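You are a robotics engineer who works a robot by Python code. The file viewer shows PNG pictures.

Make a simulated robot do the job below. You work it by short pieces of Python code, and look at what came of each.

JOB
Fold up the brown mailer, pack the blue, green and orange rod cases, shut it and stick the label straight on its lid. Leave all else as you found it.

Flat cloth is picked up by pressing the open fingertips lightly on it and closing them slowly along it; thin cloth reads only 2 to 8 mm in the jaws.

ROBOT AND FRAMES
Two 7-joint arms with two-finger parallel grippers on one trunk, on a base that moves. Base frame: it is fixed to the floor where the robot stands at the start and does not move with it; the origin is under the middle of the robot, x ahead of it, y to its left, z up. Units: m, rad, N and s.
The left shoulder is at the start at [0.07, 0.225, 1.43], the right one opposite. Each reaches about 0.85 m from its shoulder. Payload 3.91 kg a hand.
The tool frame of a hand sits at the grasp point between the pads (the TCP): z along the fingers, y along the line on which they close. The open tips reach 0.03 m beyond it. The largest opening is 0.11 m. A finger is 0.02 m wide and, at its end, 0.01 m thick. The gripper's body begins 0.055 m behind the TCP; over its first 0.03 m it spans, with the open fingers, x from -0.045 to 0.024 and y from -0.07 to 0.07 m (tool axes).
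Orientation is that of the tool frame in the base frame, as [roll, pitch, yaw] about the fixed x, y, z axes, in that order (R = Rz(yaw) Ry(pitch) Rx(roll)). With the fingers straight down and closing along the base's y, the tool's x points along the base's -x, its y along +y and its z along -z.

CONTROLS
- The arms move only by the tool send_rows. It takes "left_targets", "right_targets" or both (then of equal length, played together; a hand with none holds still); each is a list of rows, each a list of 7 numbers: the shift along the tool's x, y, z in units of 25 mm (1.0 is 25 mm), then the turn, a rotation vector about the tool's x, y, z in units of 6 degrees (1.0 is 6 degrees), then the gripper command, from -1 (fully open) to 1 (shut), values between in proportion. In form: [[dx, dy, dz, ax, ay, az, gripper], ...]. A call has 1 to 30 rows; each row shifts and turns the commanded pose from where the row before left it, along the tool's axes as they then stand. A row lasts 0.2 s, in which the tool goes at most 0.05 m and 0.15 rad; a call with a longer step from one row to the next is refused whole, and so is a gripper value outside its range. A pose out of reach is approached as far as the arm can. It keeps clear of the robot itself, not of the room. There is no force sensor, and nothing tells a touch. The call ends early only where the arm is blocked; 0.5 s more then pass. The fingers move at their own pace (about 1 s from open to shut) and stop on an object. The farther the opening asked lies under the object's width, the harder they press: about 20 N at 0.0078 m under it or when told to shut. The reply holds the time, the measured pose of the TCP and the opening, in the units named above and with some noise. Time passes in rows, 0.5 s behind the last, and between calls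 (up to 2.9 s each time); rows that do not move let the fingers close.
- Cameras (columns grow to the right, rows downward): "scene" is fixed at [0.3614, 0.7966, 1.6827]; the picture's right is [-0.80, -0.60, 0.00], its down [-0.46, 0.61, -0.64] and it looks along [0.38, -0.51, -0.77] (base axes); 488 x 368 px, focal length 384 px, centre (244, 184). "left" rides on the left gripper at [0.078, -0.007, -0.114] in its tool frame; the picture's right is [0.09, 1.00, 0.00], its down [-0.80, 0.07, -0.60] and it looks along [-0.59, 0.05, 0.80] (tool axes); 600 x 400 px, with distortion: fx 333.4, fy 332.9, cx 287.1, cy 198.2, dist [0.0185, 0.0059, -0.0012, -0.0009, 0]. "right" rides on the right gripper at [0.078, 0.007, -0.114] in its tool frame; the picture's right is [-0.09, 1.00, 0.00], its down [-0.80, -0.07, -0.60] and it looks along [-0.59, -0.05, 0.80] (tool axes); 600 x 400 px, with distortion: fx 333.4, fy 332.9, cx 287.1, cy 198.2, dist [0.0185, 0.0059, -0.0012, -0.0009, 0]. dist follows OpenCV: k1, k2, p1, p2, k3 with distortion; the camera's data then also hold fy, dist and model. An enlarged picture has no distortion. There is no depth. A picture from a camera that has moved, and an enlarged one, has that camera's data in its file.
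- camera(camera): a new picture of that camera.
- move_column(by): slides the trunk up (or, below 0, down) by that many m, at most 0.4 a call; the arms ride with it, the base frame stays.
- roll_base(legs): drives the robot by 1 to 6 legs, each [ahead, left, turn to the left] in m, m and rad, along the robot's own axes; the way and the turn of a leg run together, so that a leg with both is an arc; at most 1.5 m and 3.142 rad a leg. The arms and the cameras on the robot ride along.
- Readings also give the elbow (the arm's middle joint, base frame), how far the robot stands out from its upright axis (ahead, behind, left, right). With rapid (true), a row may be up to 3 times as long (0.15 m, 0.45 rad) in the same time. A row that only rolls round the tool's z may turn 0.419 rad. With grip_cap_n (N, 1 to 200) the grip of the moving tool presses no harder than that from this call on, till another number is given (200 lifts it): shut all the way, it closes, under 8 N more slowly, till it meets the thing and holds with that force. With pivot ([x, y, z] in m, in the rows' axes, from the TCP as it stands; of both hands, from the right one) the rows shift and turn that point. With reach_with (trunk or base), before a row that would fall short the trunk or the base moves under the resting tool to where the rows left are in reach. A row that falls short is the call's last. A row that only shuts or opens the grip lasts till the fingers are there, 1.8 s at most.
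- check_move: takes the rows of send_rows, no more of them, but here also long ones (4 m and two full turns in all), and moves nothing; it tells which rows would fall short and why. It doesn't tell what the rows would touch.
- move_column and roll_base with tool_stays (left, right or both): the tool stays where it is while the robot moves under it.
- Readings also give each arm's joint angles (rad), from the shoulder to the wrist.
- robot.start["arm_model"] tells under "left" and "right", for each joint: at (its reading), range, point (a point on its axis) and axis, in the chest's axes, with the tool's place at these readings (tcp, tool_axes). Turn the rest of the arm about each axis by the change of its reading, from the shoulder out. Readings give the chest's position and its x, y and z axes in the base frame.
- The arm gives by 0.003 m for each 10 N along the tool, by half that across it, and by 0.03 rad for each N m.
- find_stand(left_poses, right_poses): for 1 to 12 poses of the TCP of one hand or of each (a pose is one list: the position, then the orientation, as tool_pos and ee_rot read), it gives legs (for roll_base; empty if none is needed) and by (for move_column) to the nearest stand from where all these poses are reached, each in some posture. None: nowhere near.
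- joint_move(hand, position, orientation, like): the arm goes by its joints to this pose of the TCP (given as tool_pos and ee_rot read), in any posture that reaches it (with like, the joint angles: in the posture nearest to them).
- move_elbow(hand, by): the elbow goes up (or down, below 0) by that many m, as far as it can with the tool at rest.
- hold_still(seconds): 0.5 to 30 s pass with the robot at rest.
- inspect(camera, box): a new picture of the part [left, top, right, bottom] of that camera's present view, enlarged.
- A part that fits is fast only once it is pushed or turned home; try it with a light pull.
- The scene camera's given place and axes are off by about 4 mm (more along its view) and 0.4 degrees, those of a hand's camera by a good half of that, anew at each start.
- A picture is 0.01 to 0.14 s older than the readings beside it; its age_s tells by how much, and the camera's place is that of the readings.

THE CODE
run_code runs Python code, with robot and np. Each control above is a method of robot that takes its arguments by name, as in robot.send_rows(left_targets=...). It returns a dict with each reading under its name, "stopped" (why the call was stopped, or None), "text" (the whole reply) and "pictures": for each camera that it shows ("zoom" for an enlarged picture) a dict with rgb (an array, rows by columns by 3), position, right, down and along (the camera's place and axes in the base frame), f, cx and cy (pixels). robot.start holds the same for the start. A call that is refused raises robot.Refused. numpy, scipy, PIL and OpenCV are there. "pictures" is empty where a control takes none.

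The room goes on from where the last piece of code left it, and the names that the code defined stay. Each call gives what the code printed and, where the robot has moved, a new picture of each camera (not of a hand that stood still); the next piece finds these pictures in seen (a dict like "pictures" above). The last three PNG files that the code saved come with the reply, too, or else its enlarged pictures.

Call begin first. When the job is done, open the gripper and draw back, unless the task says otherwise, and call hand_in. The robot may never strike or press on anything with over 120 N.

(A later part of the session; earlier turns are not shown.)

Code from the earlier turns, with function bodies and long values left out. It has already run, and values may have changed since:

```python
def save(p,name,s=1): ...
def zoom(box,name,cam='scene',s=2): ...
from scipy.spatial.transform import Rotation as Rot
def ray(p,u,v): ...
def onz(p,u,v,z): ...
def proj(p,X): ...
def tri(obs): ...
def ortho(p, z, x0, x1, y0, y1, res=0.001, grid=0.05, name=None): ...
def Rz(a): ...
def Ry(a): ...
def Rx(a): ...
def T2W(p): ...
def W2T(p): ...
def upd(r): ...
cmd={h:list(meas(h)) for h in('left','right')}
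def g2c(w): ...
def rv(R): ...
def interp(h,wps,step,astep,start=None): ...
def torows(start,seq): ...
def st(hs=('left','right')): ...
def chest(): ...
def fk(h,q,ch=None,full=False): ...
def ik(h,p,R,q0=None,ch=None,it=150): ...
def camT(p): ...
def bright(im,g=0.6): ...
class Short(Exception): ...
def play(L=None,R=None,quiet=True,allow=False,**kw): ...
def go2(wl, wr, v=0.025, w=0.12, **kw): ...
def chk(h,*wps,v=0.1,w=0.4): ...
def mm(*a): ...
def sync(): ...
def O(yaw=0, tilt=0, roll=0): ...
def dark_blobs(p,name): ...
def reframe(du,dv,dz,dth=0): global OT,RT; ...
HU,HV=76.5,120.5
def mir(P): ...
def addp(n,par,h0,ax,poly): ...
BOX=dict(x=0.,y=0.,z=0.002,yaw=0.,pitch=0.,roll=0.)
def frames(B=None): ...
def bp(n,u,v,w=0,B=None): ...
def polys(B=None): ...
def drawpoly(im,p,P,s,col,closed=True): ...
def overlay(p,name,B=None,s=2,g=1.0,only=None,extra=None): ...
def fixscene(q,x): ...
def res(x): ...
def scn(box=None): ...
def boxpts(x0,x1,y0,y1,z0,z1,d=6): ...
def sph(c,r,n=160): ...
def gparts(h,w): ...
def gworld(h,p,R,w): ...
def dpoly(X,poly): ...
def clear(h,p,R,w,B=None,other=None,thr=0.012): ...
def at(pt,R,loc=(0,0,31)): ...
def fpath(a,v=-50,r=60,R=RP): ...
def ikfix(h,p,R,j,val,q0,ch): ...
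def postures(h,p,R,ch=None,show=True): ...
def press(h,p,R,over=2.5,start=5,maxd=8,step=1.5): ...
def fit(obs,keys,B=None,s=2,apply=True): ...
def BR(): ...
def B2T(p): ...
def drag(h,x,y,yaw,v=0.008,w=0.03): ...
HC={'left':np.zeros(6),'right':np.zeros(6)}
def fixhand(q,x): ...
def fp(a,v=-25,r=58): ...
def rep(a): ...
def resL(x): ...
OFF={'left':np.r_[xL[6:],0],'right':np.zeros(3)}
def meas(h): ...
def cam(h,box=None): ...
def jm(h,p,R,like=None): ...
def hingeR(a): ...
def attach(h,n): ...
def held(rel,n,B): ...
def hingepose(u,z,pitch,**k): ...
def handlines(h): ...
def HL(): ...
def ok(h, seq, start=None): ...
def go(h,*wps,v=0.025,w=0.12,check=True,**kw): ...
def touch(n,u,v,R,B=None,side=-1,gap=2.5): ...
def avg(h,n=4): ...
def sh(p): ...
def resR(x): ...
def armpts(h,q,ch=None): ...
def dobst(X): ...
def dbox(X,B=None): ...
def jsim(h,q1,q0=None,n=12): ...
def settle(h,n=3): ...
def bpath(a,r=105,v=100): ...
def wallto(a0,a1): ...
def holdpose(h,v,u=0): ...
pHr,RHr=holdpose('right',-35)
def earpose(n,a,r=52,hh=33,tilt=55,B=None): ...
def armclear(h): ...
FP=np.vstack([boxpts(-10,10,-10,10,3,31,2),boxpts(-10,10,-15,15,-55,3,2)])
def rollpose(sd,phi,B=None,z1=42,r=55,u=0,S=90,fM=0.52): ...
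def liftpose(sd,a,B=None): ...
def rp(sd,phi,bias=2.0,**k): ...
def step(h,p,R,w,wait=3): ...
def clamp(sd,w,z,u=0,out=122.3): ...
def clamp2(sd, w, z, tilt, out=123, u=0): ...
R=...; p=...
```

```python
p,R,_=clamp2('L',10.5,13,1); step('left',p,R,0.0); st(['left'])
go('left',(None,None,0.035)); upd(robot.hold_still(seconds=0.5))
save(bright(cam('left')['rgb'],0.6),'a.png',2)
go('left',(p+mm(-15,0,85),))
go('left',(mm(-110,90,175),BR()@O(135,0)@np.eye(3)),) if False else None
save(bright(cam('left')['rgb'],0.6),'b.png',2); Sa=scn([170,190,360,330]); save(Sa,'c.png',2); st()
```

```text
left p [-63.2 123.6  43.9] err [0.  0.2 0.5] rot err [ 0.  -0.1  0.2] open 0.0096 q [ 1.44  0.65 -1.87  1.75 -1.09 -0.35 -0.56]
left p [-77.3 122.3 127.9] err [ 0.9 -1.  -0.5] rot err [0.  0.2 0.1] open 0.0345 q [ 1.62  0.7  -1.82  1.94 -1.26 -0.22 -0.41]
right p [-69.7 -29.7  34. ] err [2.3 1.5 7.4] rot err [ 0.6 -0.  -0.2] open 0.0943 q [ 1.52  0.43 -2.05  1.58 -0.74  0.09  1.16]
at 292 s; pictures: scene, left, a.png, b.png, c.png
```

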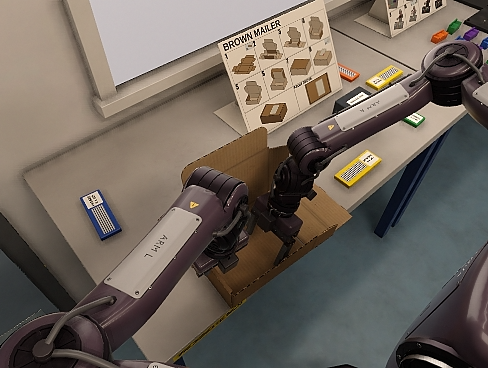

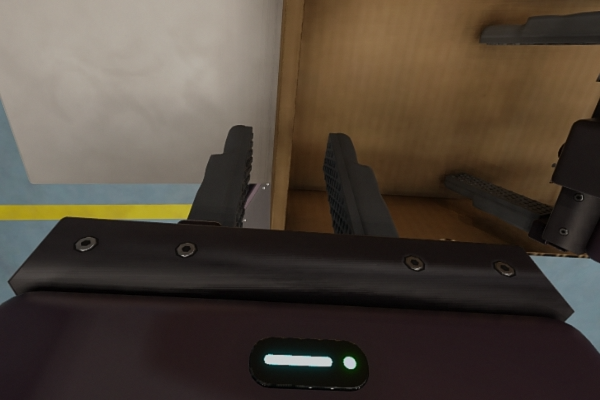

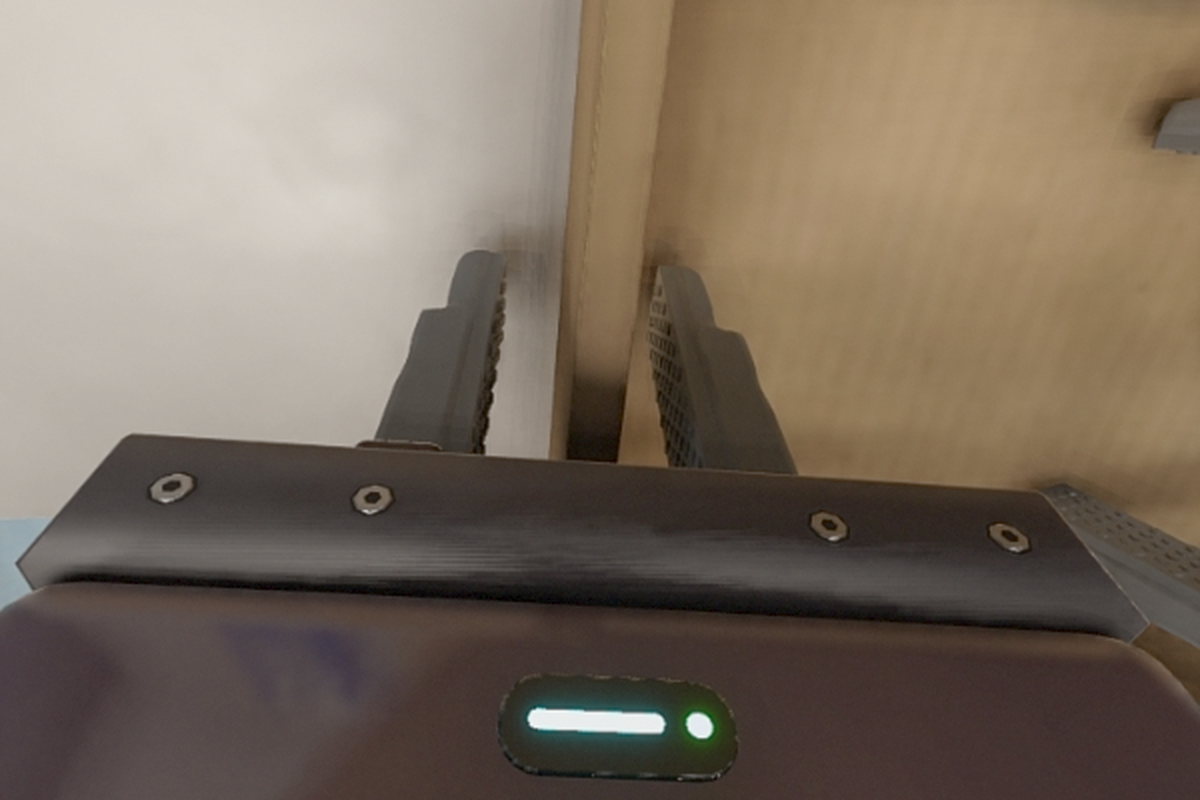

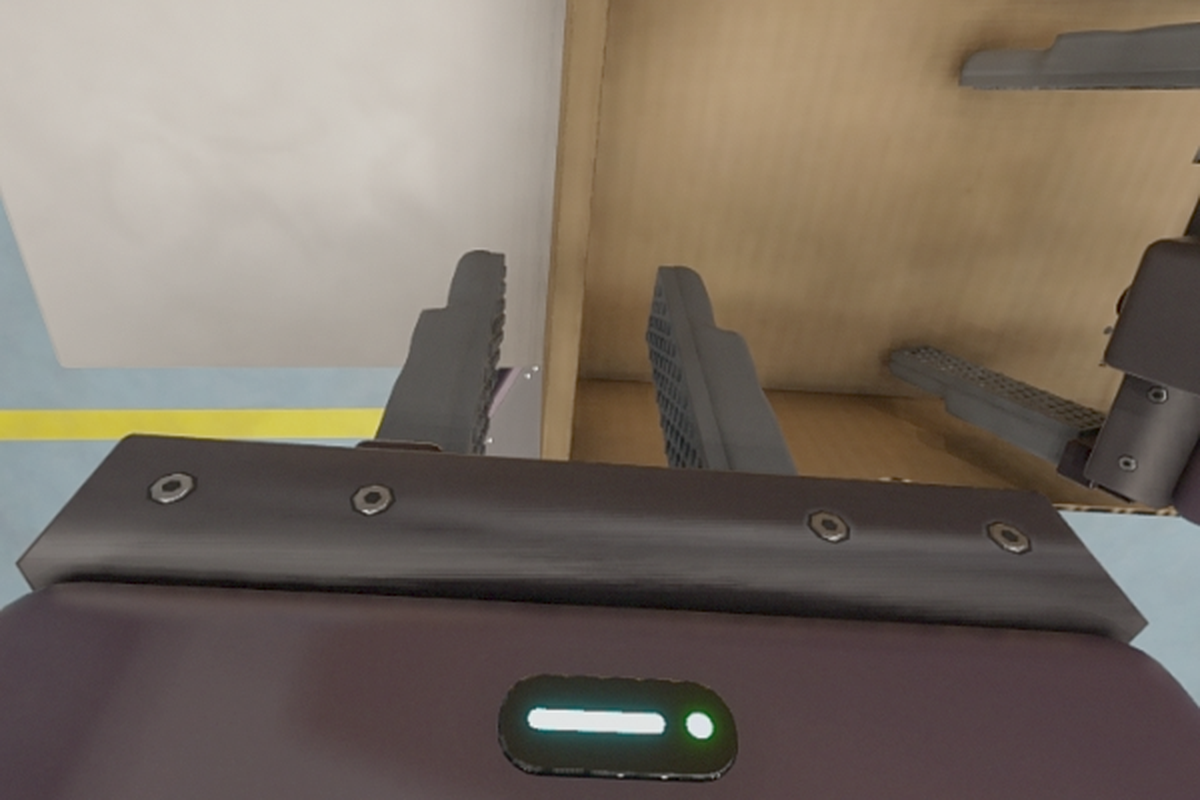

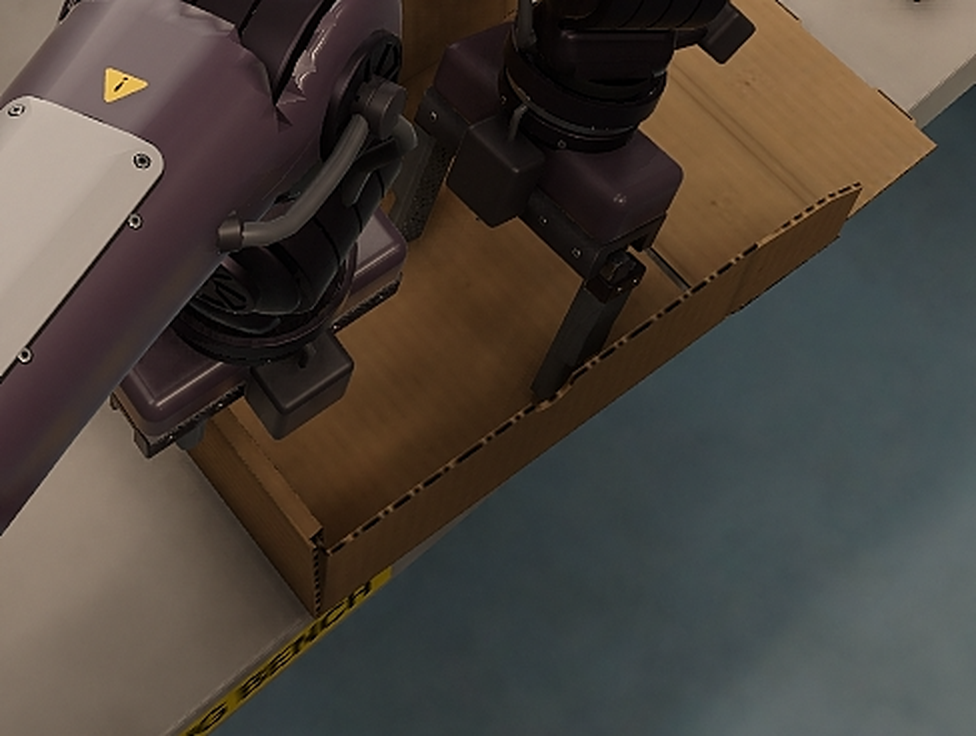

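```python
BOX.update(SL=90,ML=90,IL=90,F=85,x=-0.0655,yaw=-3.2)
go('right',(pHr+mm(0,0,10),),(pHr+mm(-5,-30,100),),(pHr+mm(-10,-170,120),)); settle('right')
pHl,RHl=holdpose('left',35)
print(clear('left',pHl,RHl,0.095,thr=0.02))
go('left',(mm(-110,110,175),O(-135,12)),(pHl+mm(-5,20,110),RHl,0.095),(pHl+mm(0,0,25),)); print('arm',armclear('left')); settle('left')
Sa=scn([170,190,360,330]); overlay(Sa,'a.png',extra=HL()); Ra=cam('right'); overlay(Ra,'b.png'); La=cam('left'); overlay(La,'c.png',g=0.6)
```

```text
right offset [ 2.2  0.7 -0.3]
{'f/table': 2.0, 'f/base': 0.5, 'f/B': 17.2, 'f/F': 16.2, 'body/F': 13.1, 'body/B': 16.2, 'body/lid': 16.2}
arm 60
left offset [ 1.9 -0.2 -1.3]
at 303 s; pictures: scene, right, left, a.png, b.png, c.png
```

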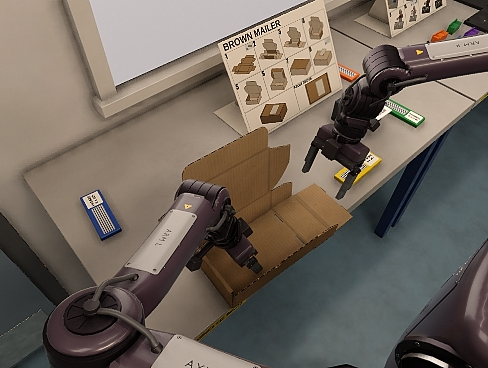

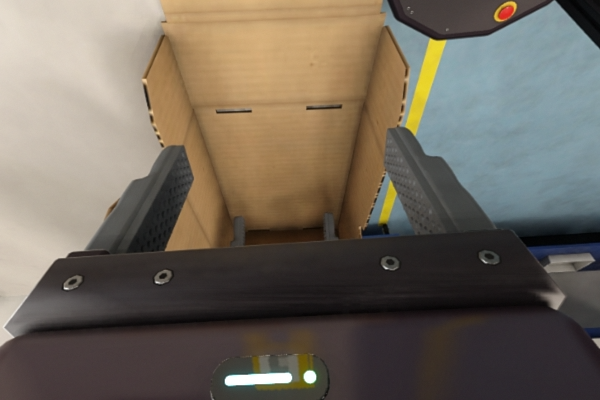

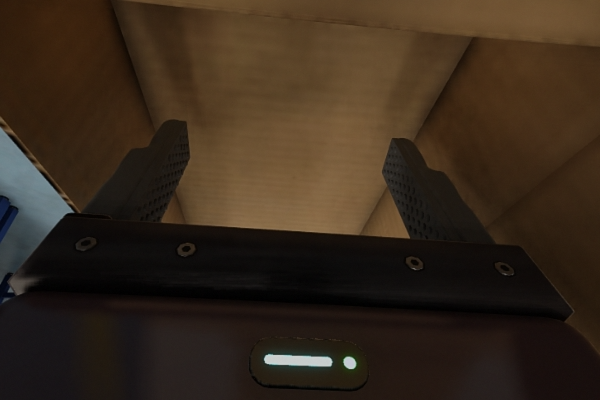

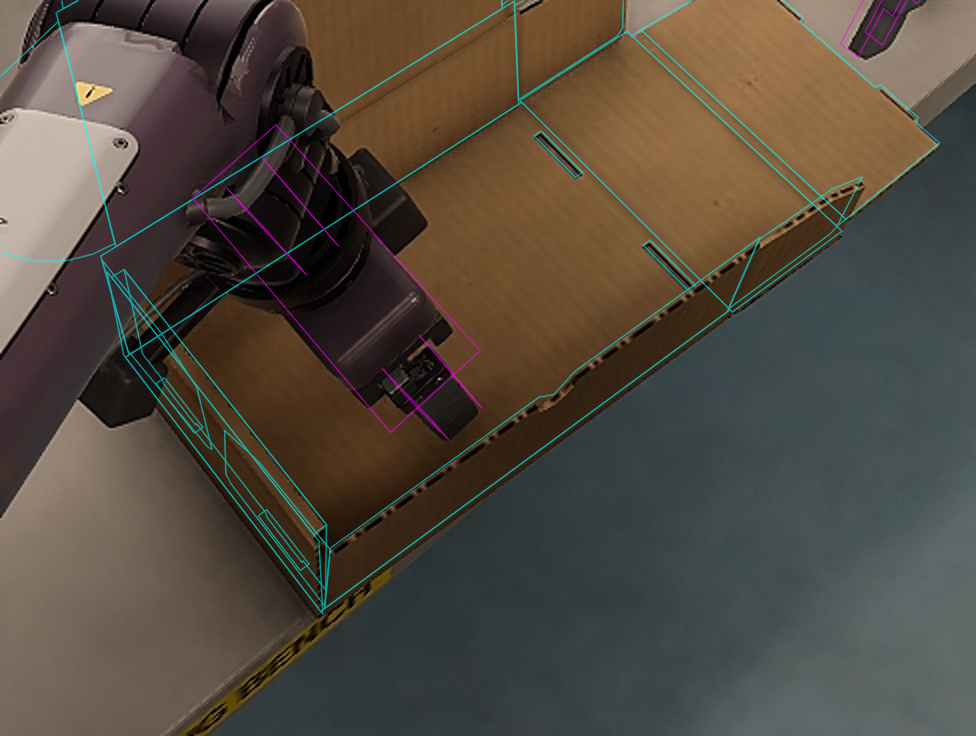

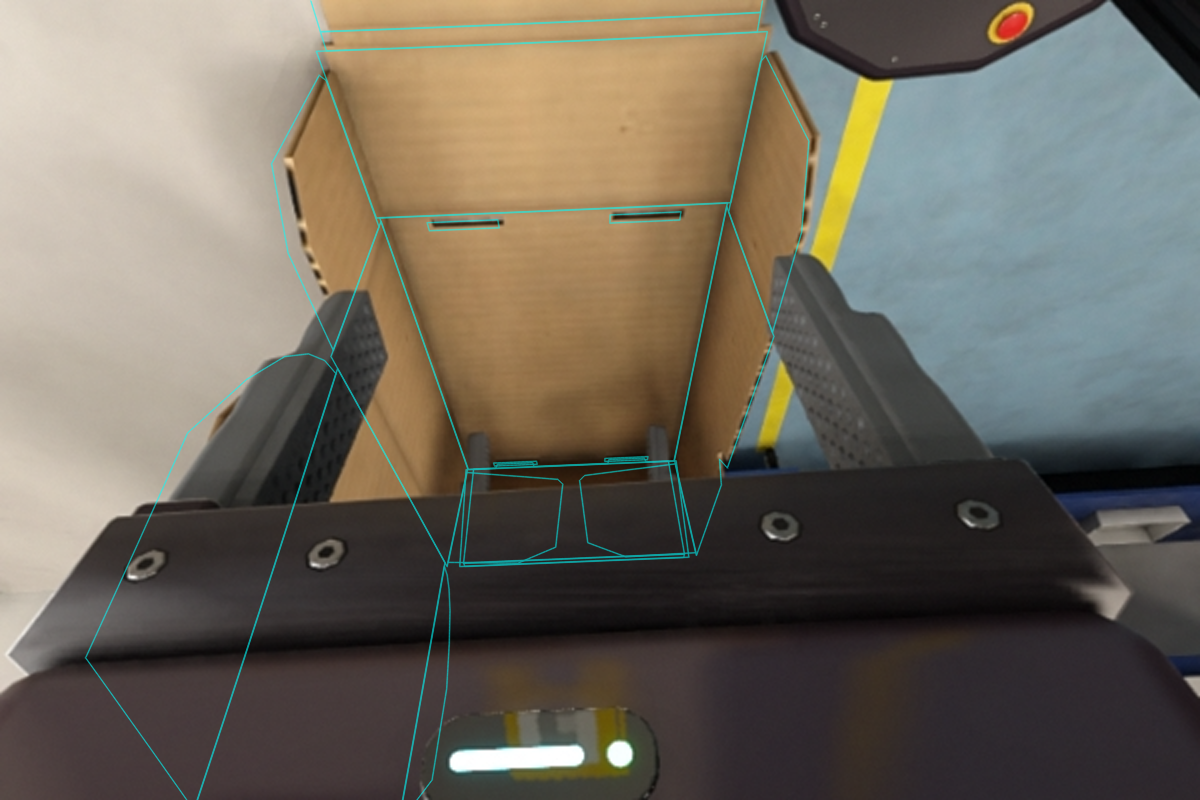

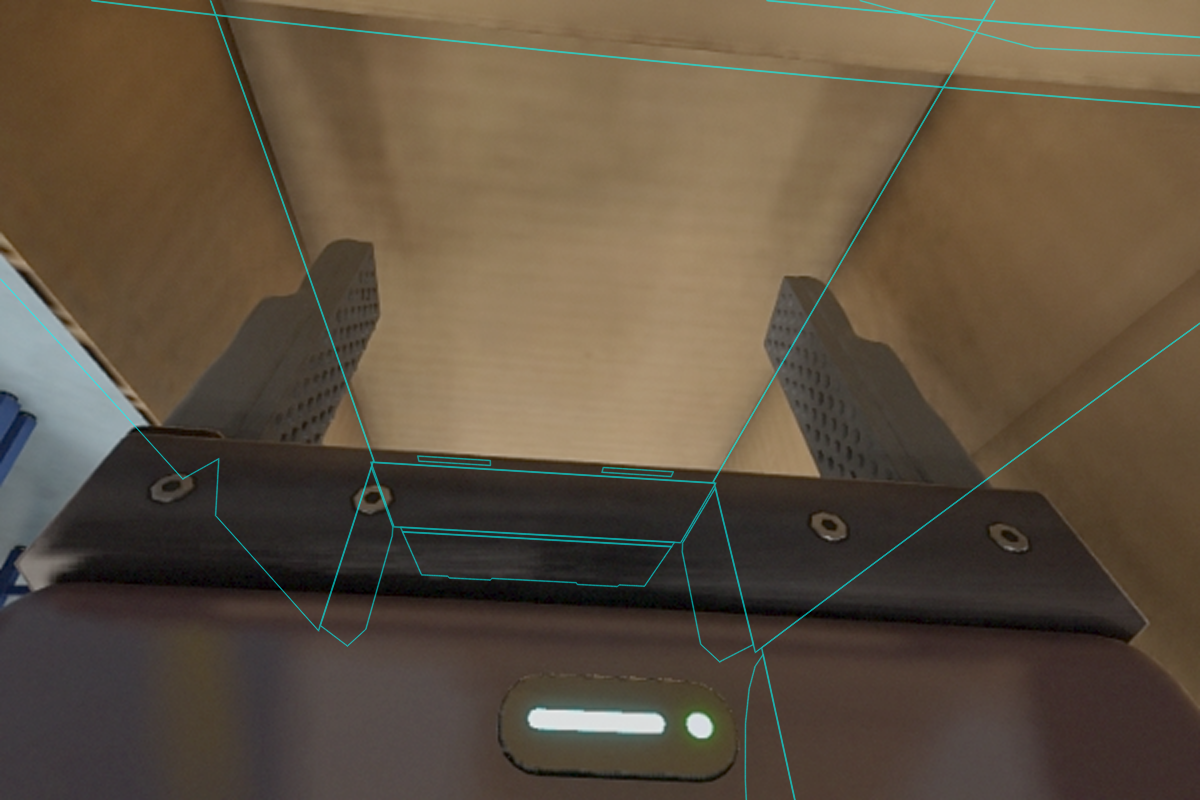

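```python
BOX.update(B=87,F=85,lid=0)
go('left',(pHl+mm(0,0,4),),(pHl+mm(0,0,-9),),v=0.006)
n='EFR'; p,R=earpose(n,0)
go('right',(mm(-160,-260,150),O(80,45,-90),0.0),(p+mm(-30,-20,60),R),(p+mm(-12,0,0),)); settle('right'); st()
overlay(cam('right'),'a.png')
go('right',*[earpose(n,a,r=np.interp(a,[60,110],[53,50])) for a in list(range(0,130,8))+[134,140]]); st(['right'])
overlay(cam('right'),'b.png',dict(BOX,EFR=132))
go('right',*[earpose(n,a,r=50) for a in (125,108,96,84,72)]); p,R=cmd['right']; go('right',(p+mm(10,-40,25),))
BOX['EFR']=88; overlay(cam('right'),'c.png')
```

```text
right offset [-1.4 -0.9 -0.5]
left p [-63.9  40.   32.2] err [-0.4 -1.   6.6] rot err [ 0.4 -0.1  0.1] open 0.0948 q [ 1.46  0.53 -1.92  1.57 -0.88  0.09  0.99]
right p [-191.2 -184.7   51.4] err [-0.1 -0.   0. ] rot err [-0.1  0.1 -0.2] open 0.0 q [ 1.31  1.42 -2.21  2.1  -0.06  0.23 -2.35]
right p [-111.8 -105.8   56. ] err [-0.7  1.1 -0.9] rot err [-0.2  0.1 -0. ] open 0.0 q [ 1.33  1.03 -2.03  1.85 -0.21  0.33 -2.23]
at 319 s; pictures: scene, right, left, a.png, b.png, c.png
```

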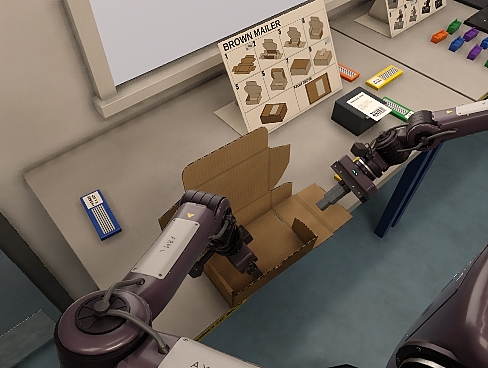

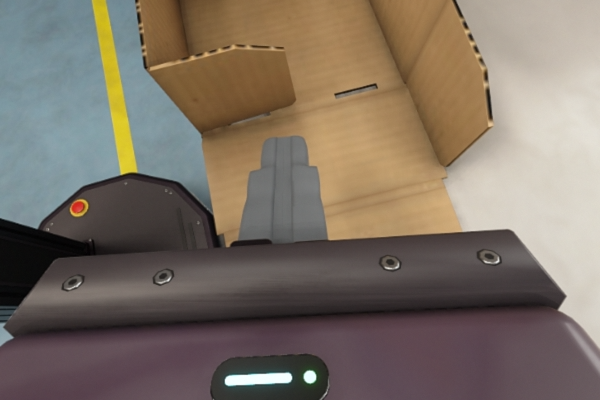

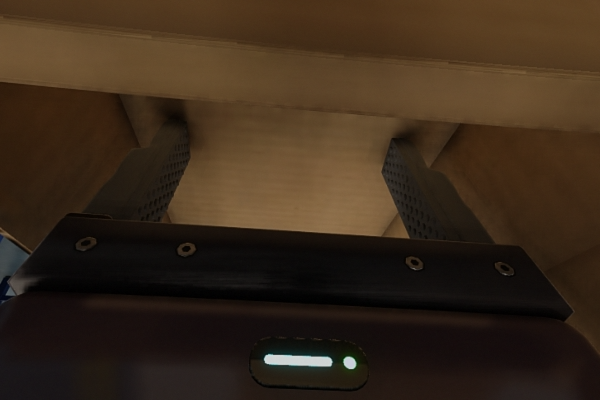

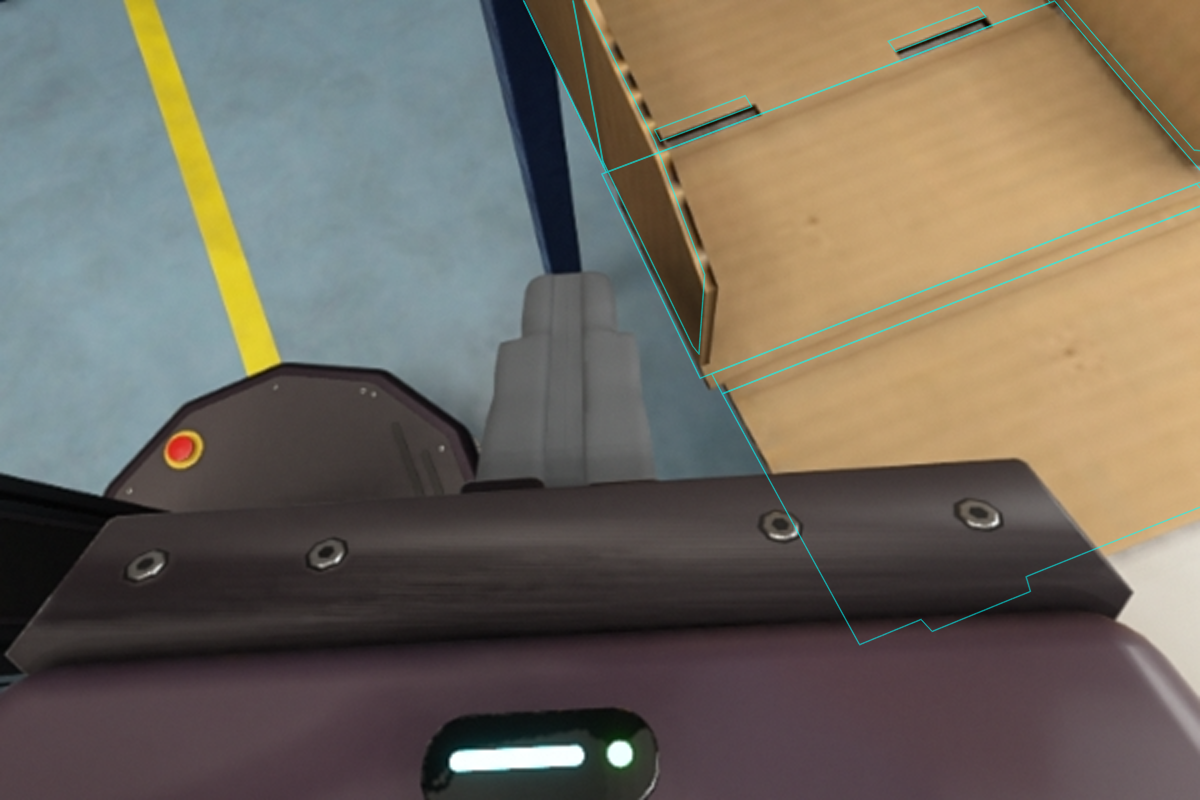

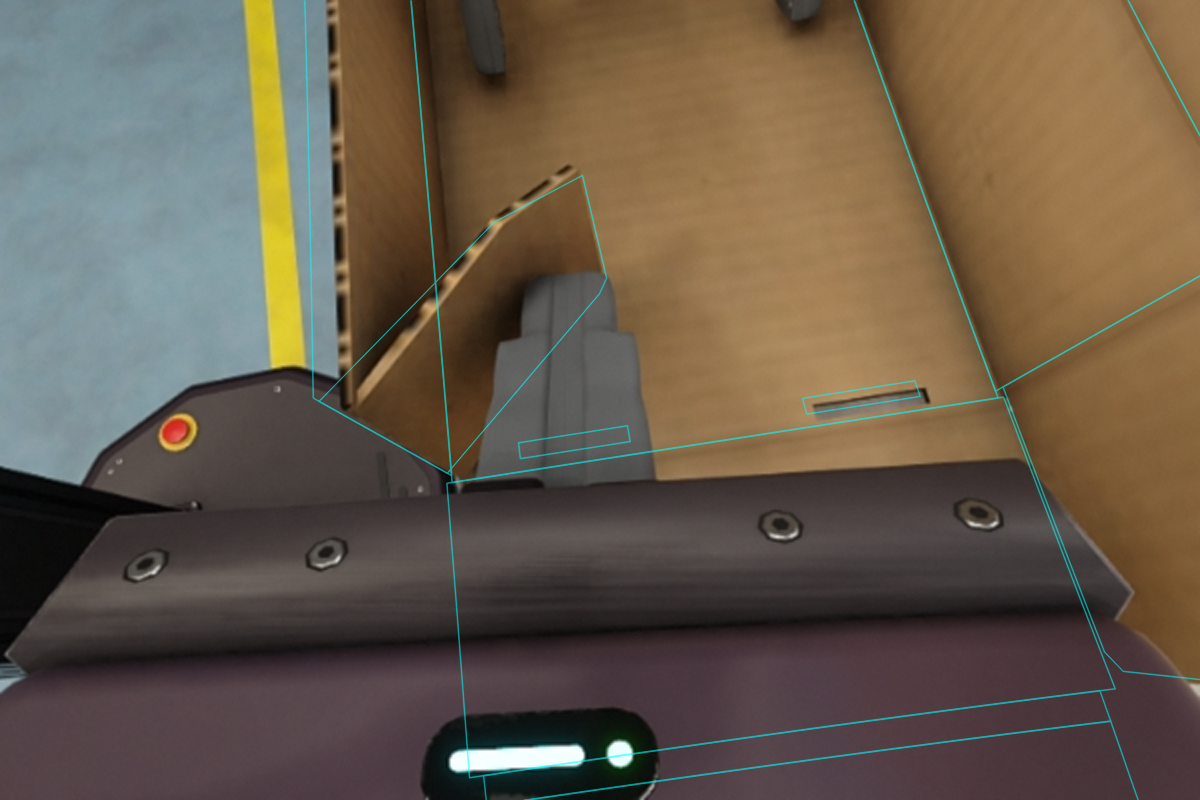

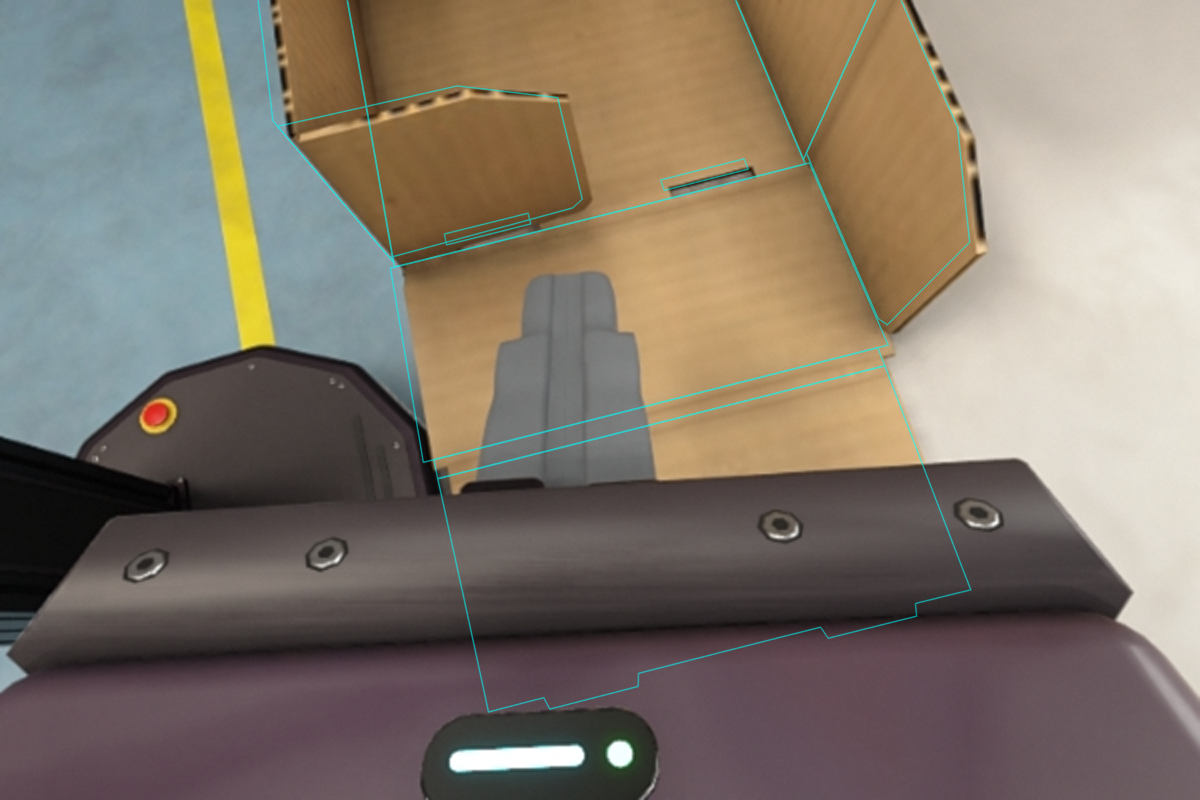

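```python
BOX['EFR']=91
p,R=cmd['right']
n='EBR'; p0,R0=earpose(n,0)
go('right',(p+mm(0,-55,5),),(p0+mm(0,-60,30),R0),(p0+mm(18,-45,0),),(p0+mm(15,0,0),)); settle('right')
overlay(cam('right'),'a.png')
go('right',*[earpose(n,a,r=np.interp(a,[60,110],[53,50])) for a in list(range(0,130,8))+[134,140]]); st(['right'])
overlay(cam('right'),'b.png',dict(BOX,EBR=132))
go('right',*[earpose(n,a,r=50) for a in (125,108,96,84,72)]); p,R=cmd['right']; go('right',(p+mm(-25,-40,25),))
BOX['EBR']=88; overlay(cam('right'),'c.png')
```

```text
right offset [-0.3  0.8  0.9]
right p [ -40.8 -110.8   55.2] err [ 0.7 -1.2 -0.2] rot err [-0.2  0.3  0.3] open 0.0 q [ 1.2   0.96 -1.82  1.68 -0.25  0.3  -2.16]
at 331 s; pictures: scene, right, a.png, b.png, c.png
```

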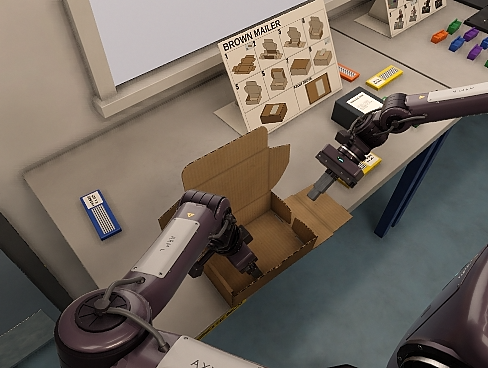

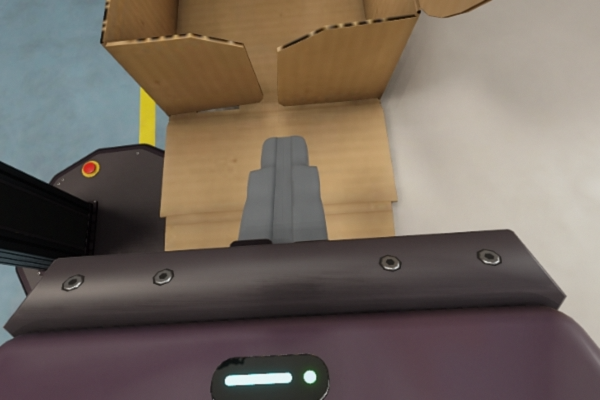

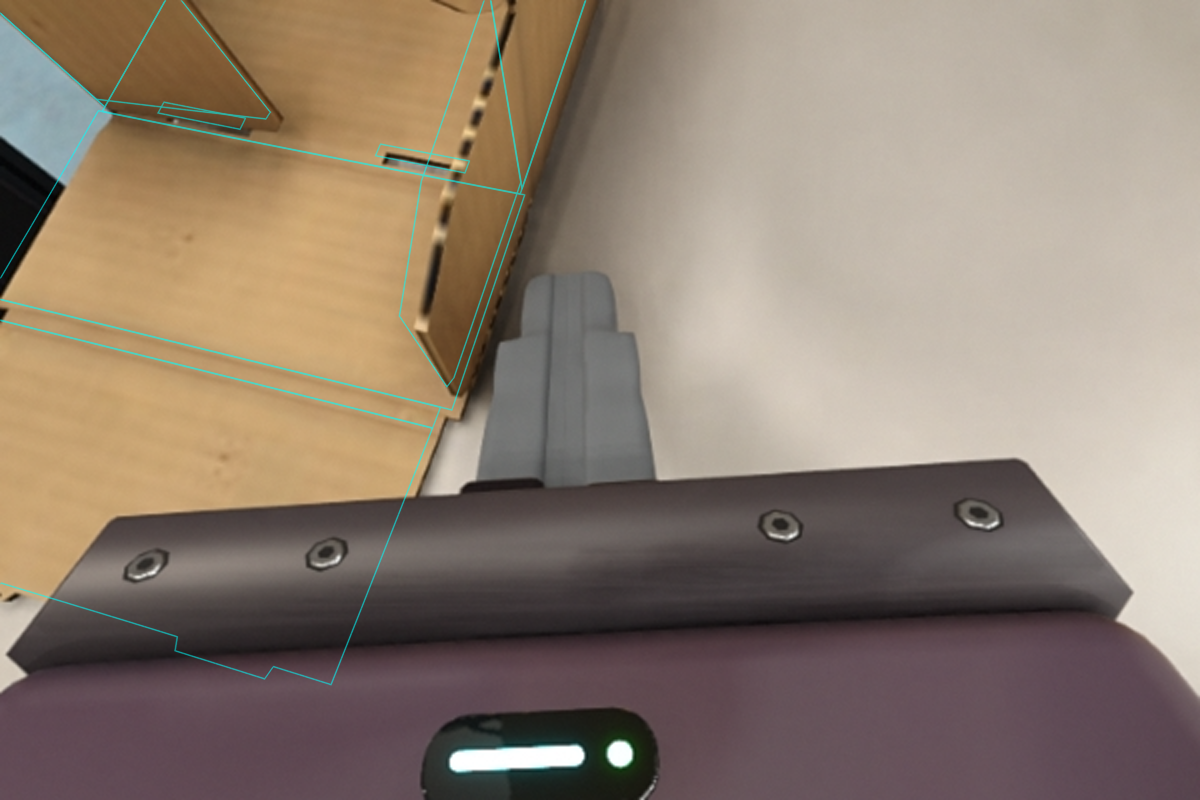

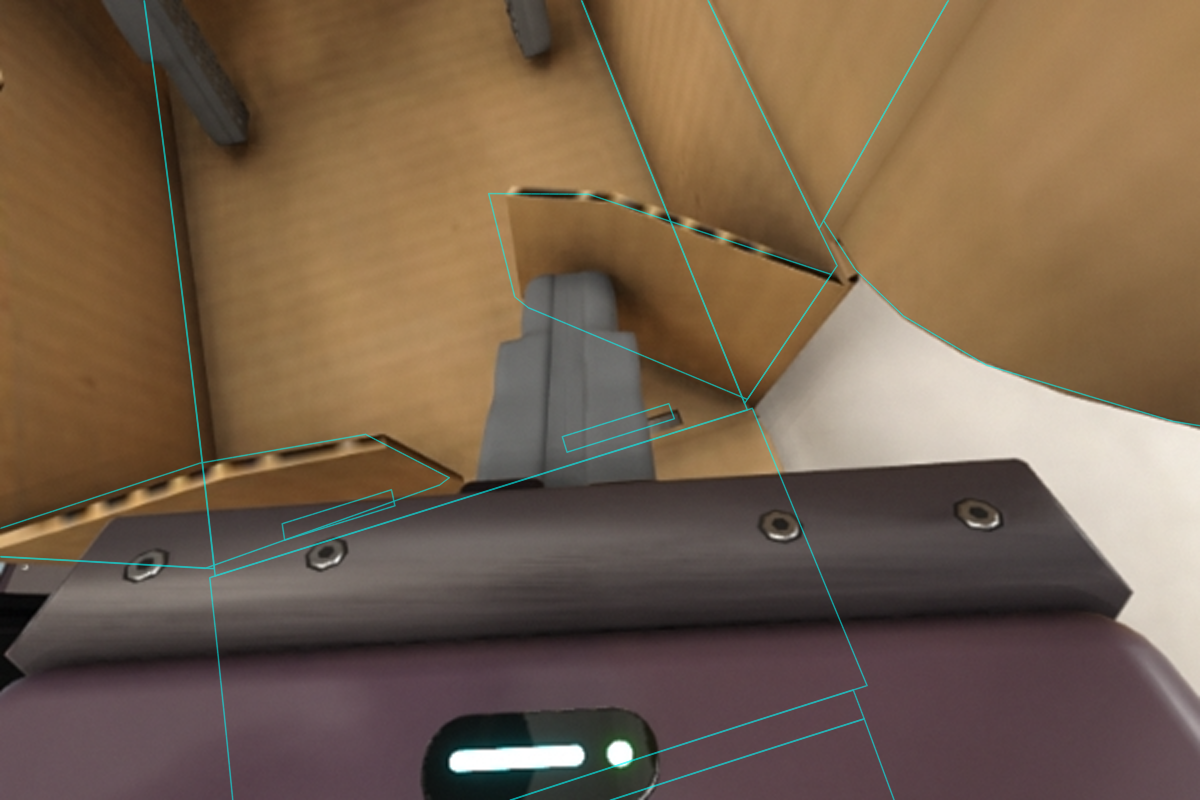

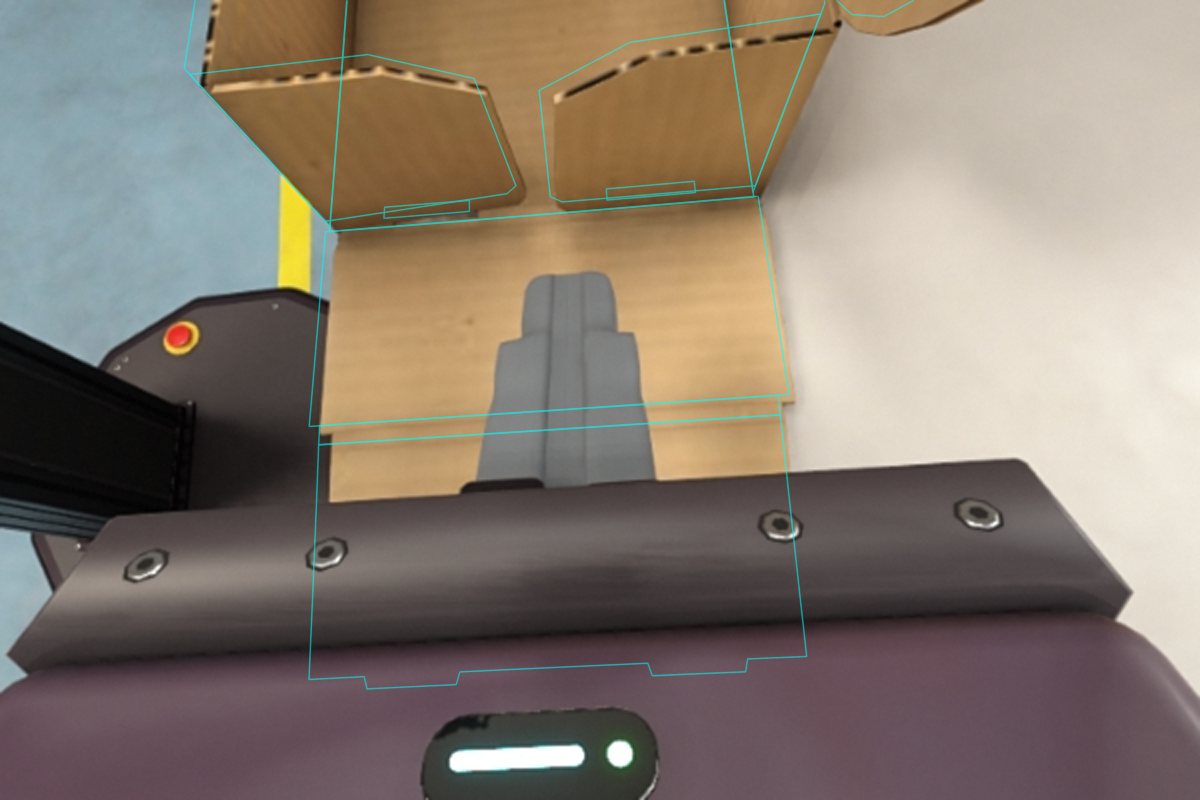

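```python
d=mm(-2.7,3,0); OFF['right']=OFF['right']+d; cmd['right'][0]=cmd['right'][0]+d
BOX.update(EBR=88,B=85.5,F=86)
def liftpose(sd,a,B=None):
    s=1 if sd=='L' else -1; B=dict(B or BOX,**{'S'+sd:a}); Rp,t=frames(B)['S'+sd]
    k=np.clip((a-30)/(80-30),0,1)
    Ra=O(-20*s,50,180); Rb=O(-90*s,72,90*s)
    R=BR()@Ra@Rot.from_rotvec(rv(Ra.T@Rb)*k).as_matrix()
    u=np.interp(a,[0,45,68,86],[-73,-73,-69,-3]); r=np.interp(a,[0,60,90],[60,58,52])
    p=at(Rp@mm(u,s*(HV+r),0)+t,R)
    Y=(FP@R.T+p-t)@Rp; m=(Y[:,0]>-0.078)&(s*Y[:,1]>0.1205)
    return p-Rp[:,2]*(Y[m,2].max()+0.0025),R
oth=(pHl,RHl,0.095)
for a in(0,25,35,45,55,62,68,75,85,90):
    p,R=liftpose('R',a); X=np.vstack(list(gworld('right',p,R,0).values())); print(a,np.round(p*1000),clear('right',p,R,0,dict(BOX,SR=a),oth),round(dobst(X)['yellow1']*1000))
for phi in(10,60,120,135):
    p,R,w,B=rollpose('R',phi); X=np.vstack(list(gworld('right',p,R,w).values())); print(phi,np.round(p*1000),clear('right',p,R,w,B,oth,thr=0.02),round(dobst(X)['yellow1']*1000))
p0,R0=liftpose('R',0)
wp=[(mm(-180,-220,110),O(50,52,180)),(p0+mm(-45,-15,50),R0),(p0+mm(-25,0,-3),)]+[liftpose('R',a) for a in range(0,91,10)]+[rollpose('R',f)[:2] for f in range(15,136,15)]
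if ok('right',interp('right',wp,0.025,0.12)):
    go('right',*wp[:3]); settle('right'); st()
    overlay(cam('right'),'a.png',extra=[[mm(-129,0,0),mm(-129,-330,0)]])
```

```text
0 [-171. -178.   -1.] {'f/SR': 1.8, 'f/MR': 4.6, 'f/IR': 8.2} 109
25 [-171. -180.   30.] {'f/SR': 1.9, 'f/MR': 6.2, 'f/IR': 6.9} 121
35 [-169. -180.   41.] {'f/SR': 2.3, 'f/MR': 7.1, 'f/IR': 9.2} 114
45 [-164. -181.   53.] {'f/SR': 2.6, 'f/MR': 3.8, 'f/IR': 6.3} 96
55 [-158. -177.   62.] {'f/SR': 2.5, 'f/MR': 4.7, 'f/IR': 3.8} 80
62 [-153. -173.   66.] {'f/SR': 2.5, 'f/MR': 6.5, 'f/IR': 9.2, 'body/IR': 10.1} 72
68 [-149. -169.   67.] {'f/SR': 2.5, 'f/MR': 7.8, 'f/IR': 11.7} 63
75 [-120. -164.   66.] {'f/SR': 2.5, 'f/MR': 9.7} 38
85 [ -81. -155.   64.] {'f/SR': 2.5, 'f/EBR': 9.6, 'f/MR': 11.9, 'f/EFR': 11.0} 29
90 [ -77. -150.   64.] {'f/SR': 2.5, 'f/EFR': 5.7, 'f/EBR': 3.2} 34
10 [ -75. -144.   94.] {'f/SR': 2.2, 'f/EFR': 5.4, 'f/EBR': 2.4, 'f/IR': 2.2} 34
60 [ -78. -116.   97.] {'f/SR': 1.1, 'f/EFR': 4.3, 'f/EBR': 3.3, 'f/IR': 0.8} 111
120 [-77. -94.  79.] {'f/SR': 2.2, 'f/MR': 7.8, 'f/IR': 0.9, 'f/EFR': 5.4, 'f/EBR': 2.4, 'cam/lid': 16.1, 'cam/T': 17.2, 'cam/WR': 16.0} 171
135 [-77. -91.  73.] {'f/SR': 0.6, 'f/MR': 0.7, 'f/IR': 0.9, 'f/EFR': 4.5, 'f/EBR': 1.5, 'cam/lid': 15.5, 'cam/T': 19.4, 'cam/WR': 15.7} 184
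right offset [ 0.8  1.  -1.5]
left p [-63.8  39.8  32.2] err [-0.3 -1.2  6.6] rot err [ 0.3 -0.   0.1] open 0.0948 q [ 1.46  0.53 -1.92  1.57 -0.87  0.09  0.99]
right p [-195.3 -177.2   -5.1] err [ 0.  -0.1  0. ] rot err [0.2 0.3 0. ] open 0.0 q [ 0.77  1.09 -2.13  2.13  0.84 -0.67 -2.22]
at 335 s; pictures: scene, right, a.png
```

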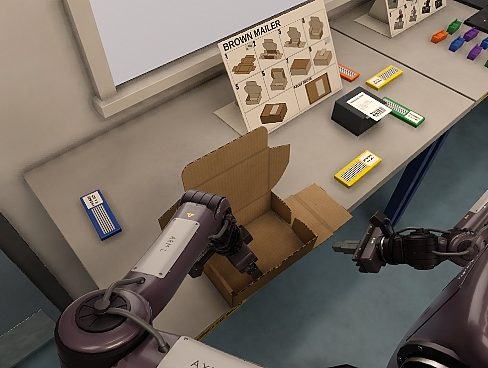

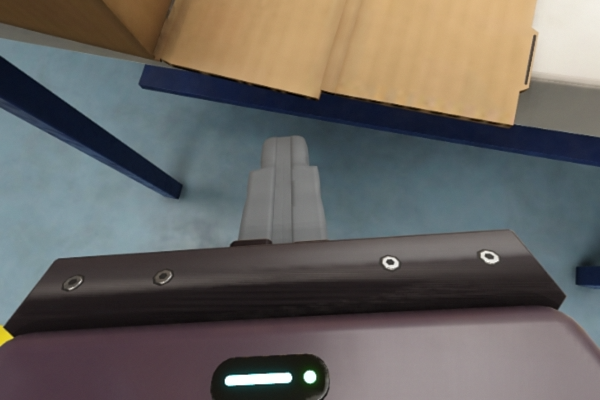

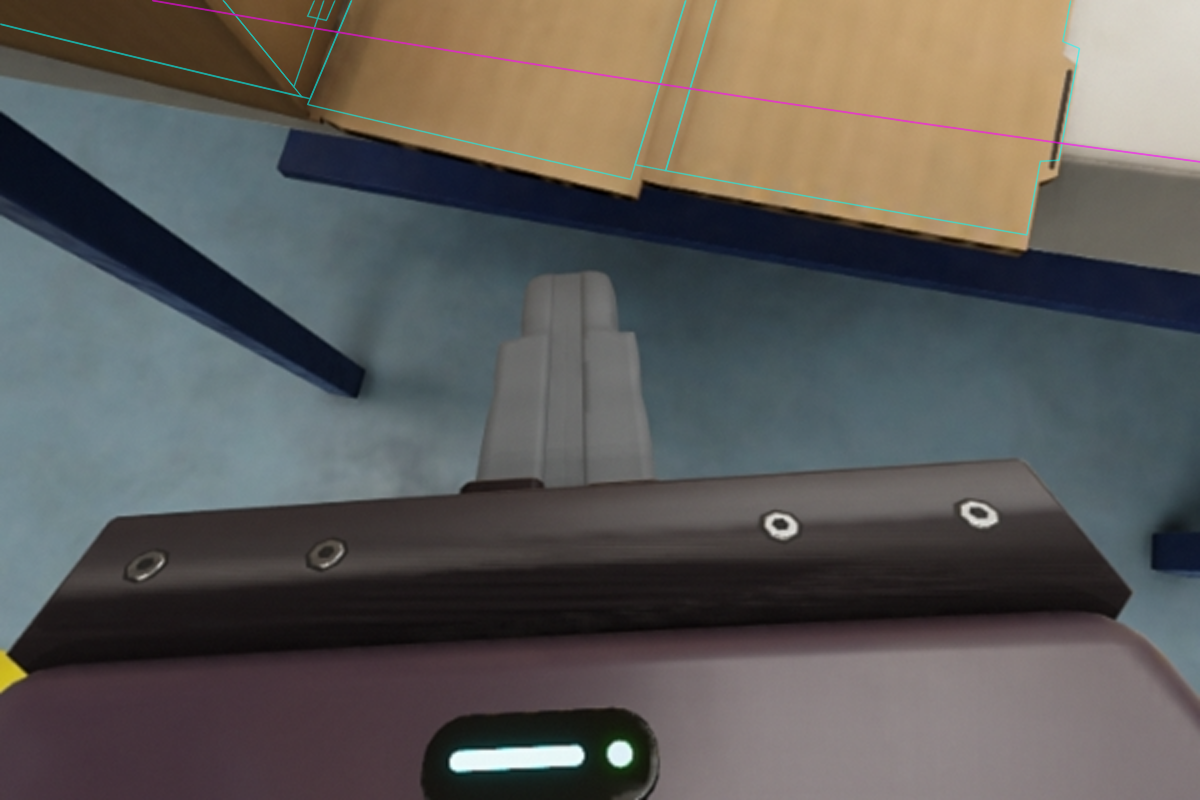

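```python
Ra=cam('right'); pt,Rt=meas('right'); print(proj(Ra,pt+Rt@mm(10,0,31))*2)
HC['right'][3]+=0.012
d=mm(0,-2.5,0); OFF['right']=OFF['right']+d; cmd['right'][0]=cmd['right'][0]+d
Ra=cam('right'); pt,Rt=meas('right'); print(proj(Ra,pt+Rt@mm(10,0,31))*2)
overlay(Ra,'a.png',extra=HL())
go('right',(p0+mm(0,0,-3),),v=0.012)
go('right',*[liftpose('R',a) for a in range(0,69,4)]); st()
overlay(scn([200,120,390,280]),'b.png',dict(BOX,SR=68),extra=HL())
go('right',*[liftpose('R',a) for a in list(range(70,88,2))+[88]]); st()
Ra=cam('right'); Sa=scn([200,120,390,280]); overlay(Sa,'c.png',dict(BOX,SR=88))
```

```text
[[550.1728 259.6731]]
[[550.2399 268.0096]]
left p [-62.6  39.6  33.3] err [ 0.9 -1.5  7.7] rot err [0.1 0.  0.7] open 0.0949 q [ 1.46  0.53 -1.92  1.57 -0.87  0.09  1.  ]
right p [-149.4 -172.3   66.9] err [-0.4 -3.4  0.4] rot err [ 0.2  0.2 -0. ] open 0.0 q [ 1.08  1.31 -1.81  1.95 -0.22  0.42 -1.06]
left p [-62.6  39.6  33.3] err [ 0.9 -1.5  7.7] rot err [0.2 0.  0.6] open 0.0949 q [ 1.46  0.53 -1.92  1.58 -0.87  0.09  1.  ]
right p [ -77.1 -154.3   66. ] err [ 0.2 -1.8  1.8] rot err [-0.   0.   0.2] open 0.0 q [ 1.09  1.03 -1.79  1.53 -0.16  0.84 -0.78]
at 343 s; pictures: scene, right, a.png, b.png, c.png
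```

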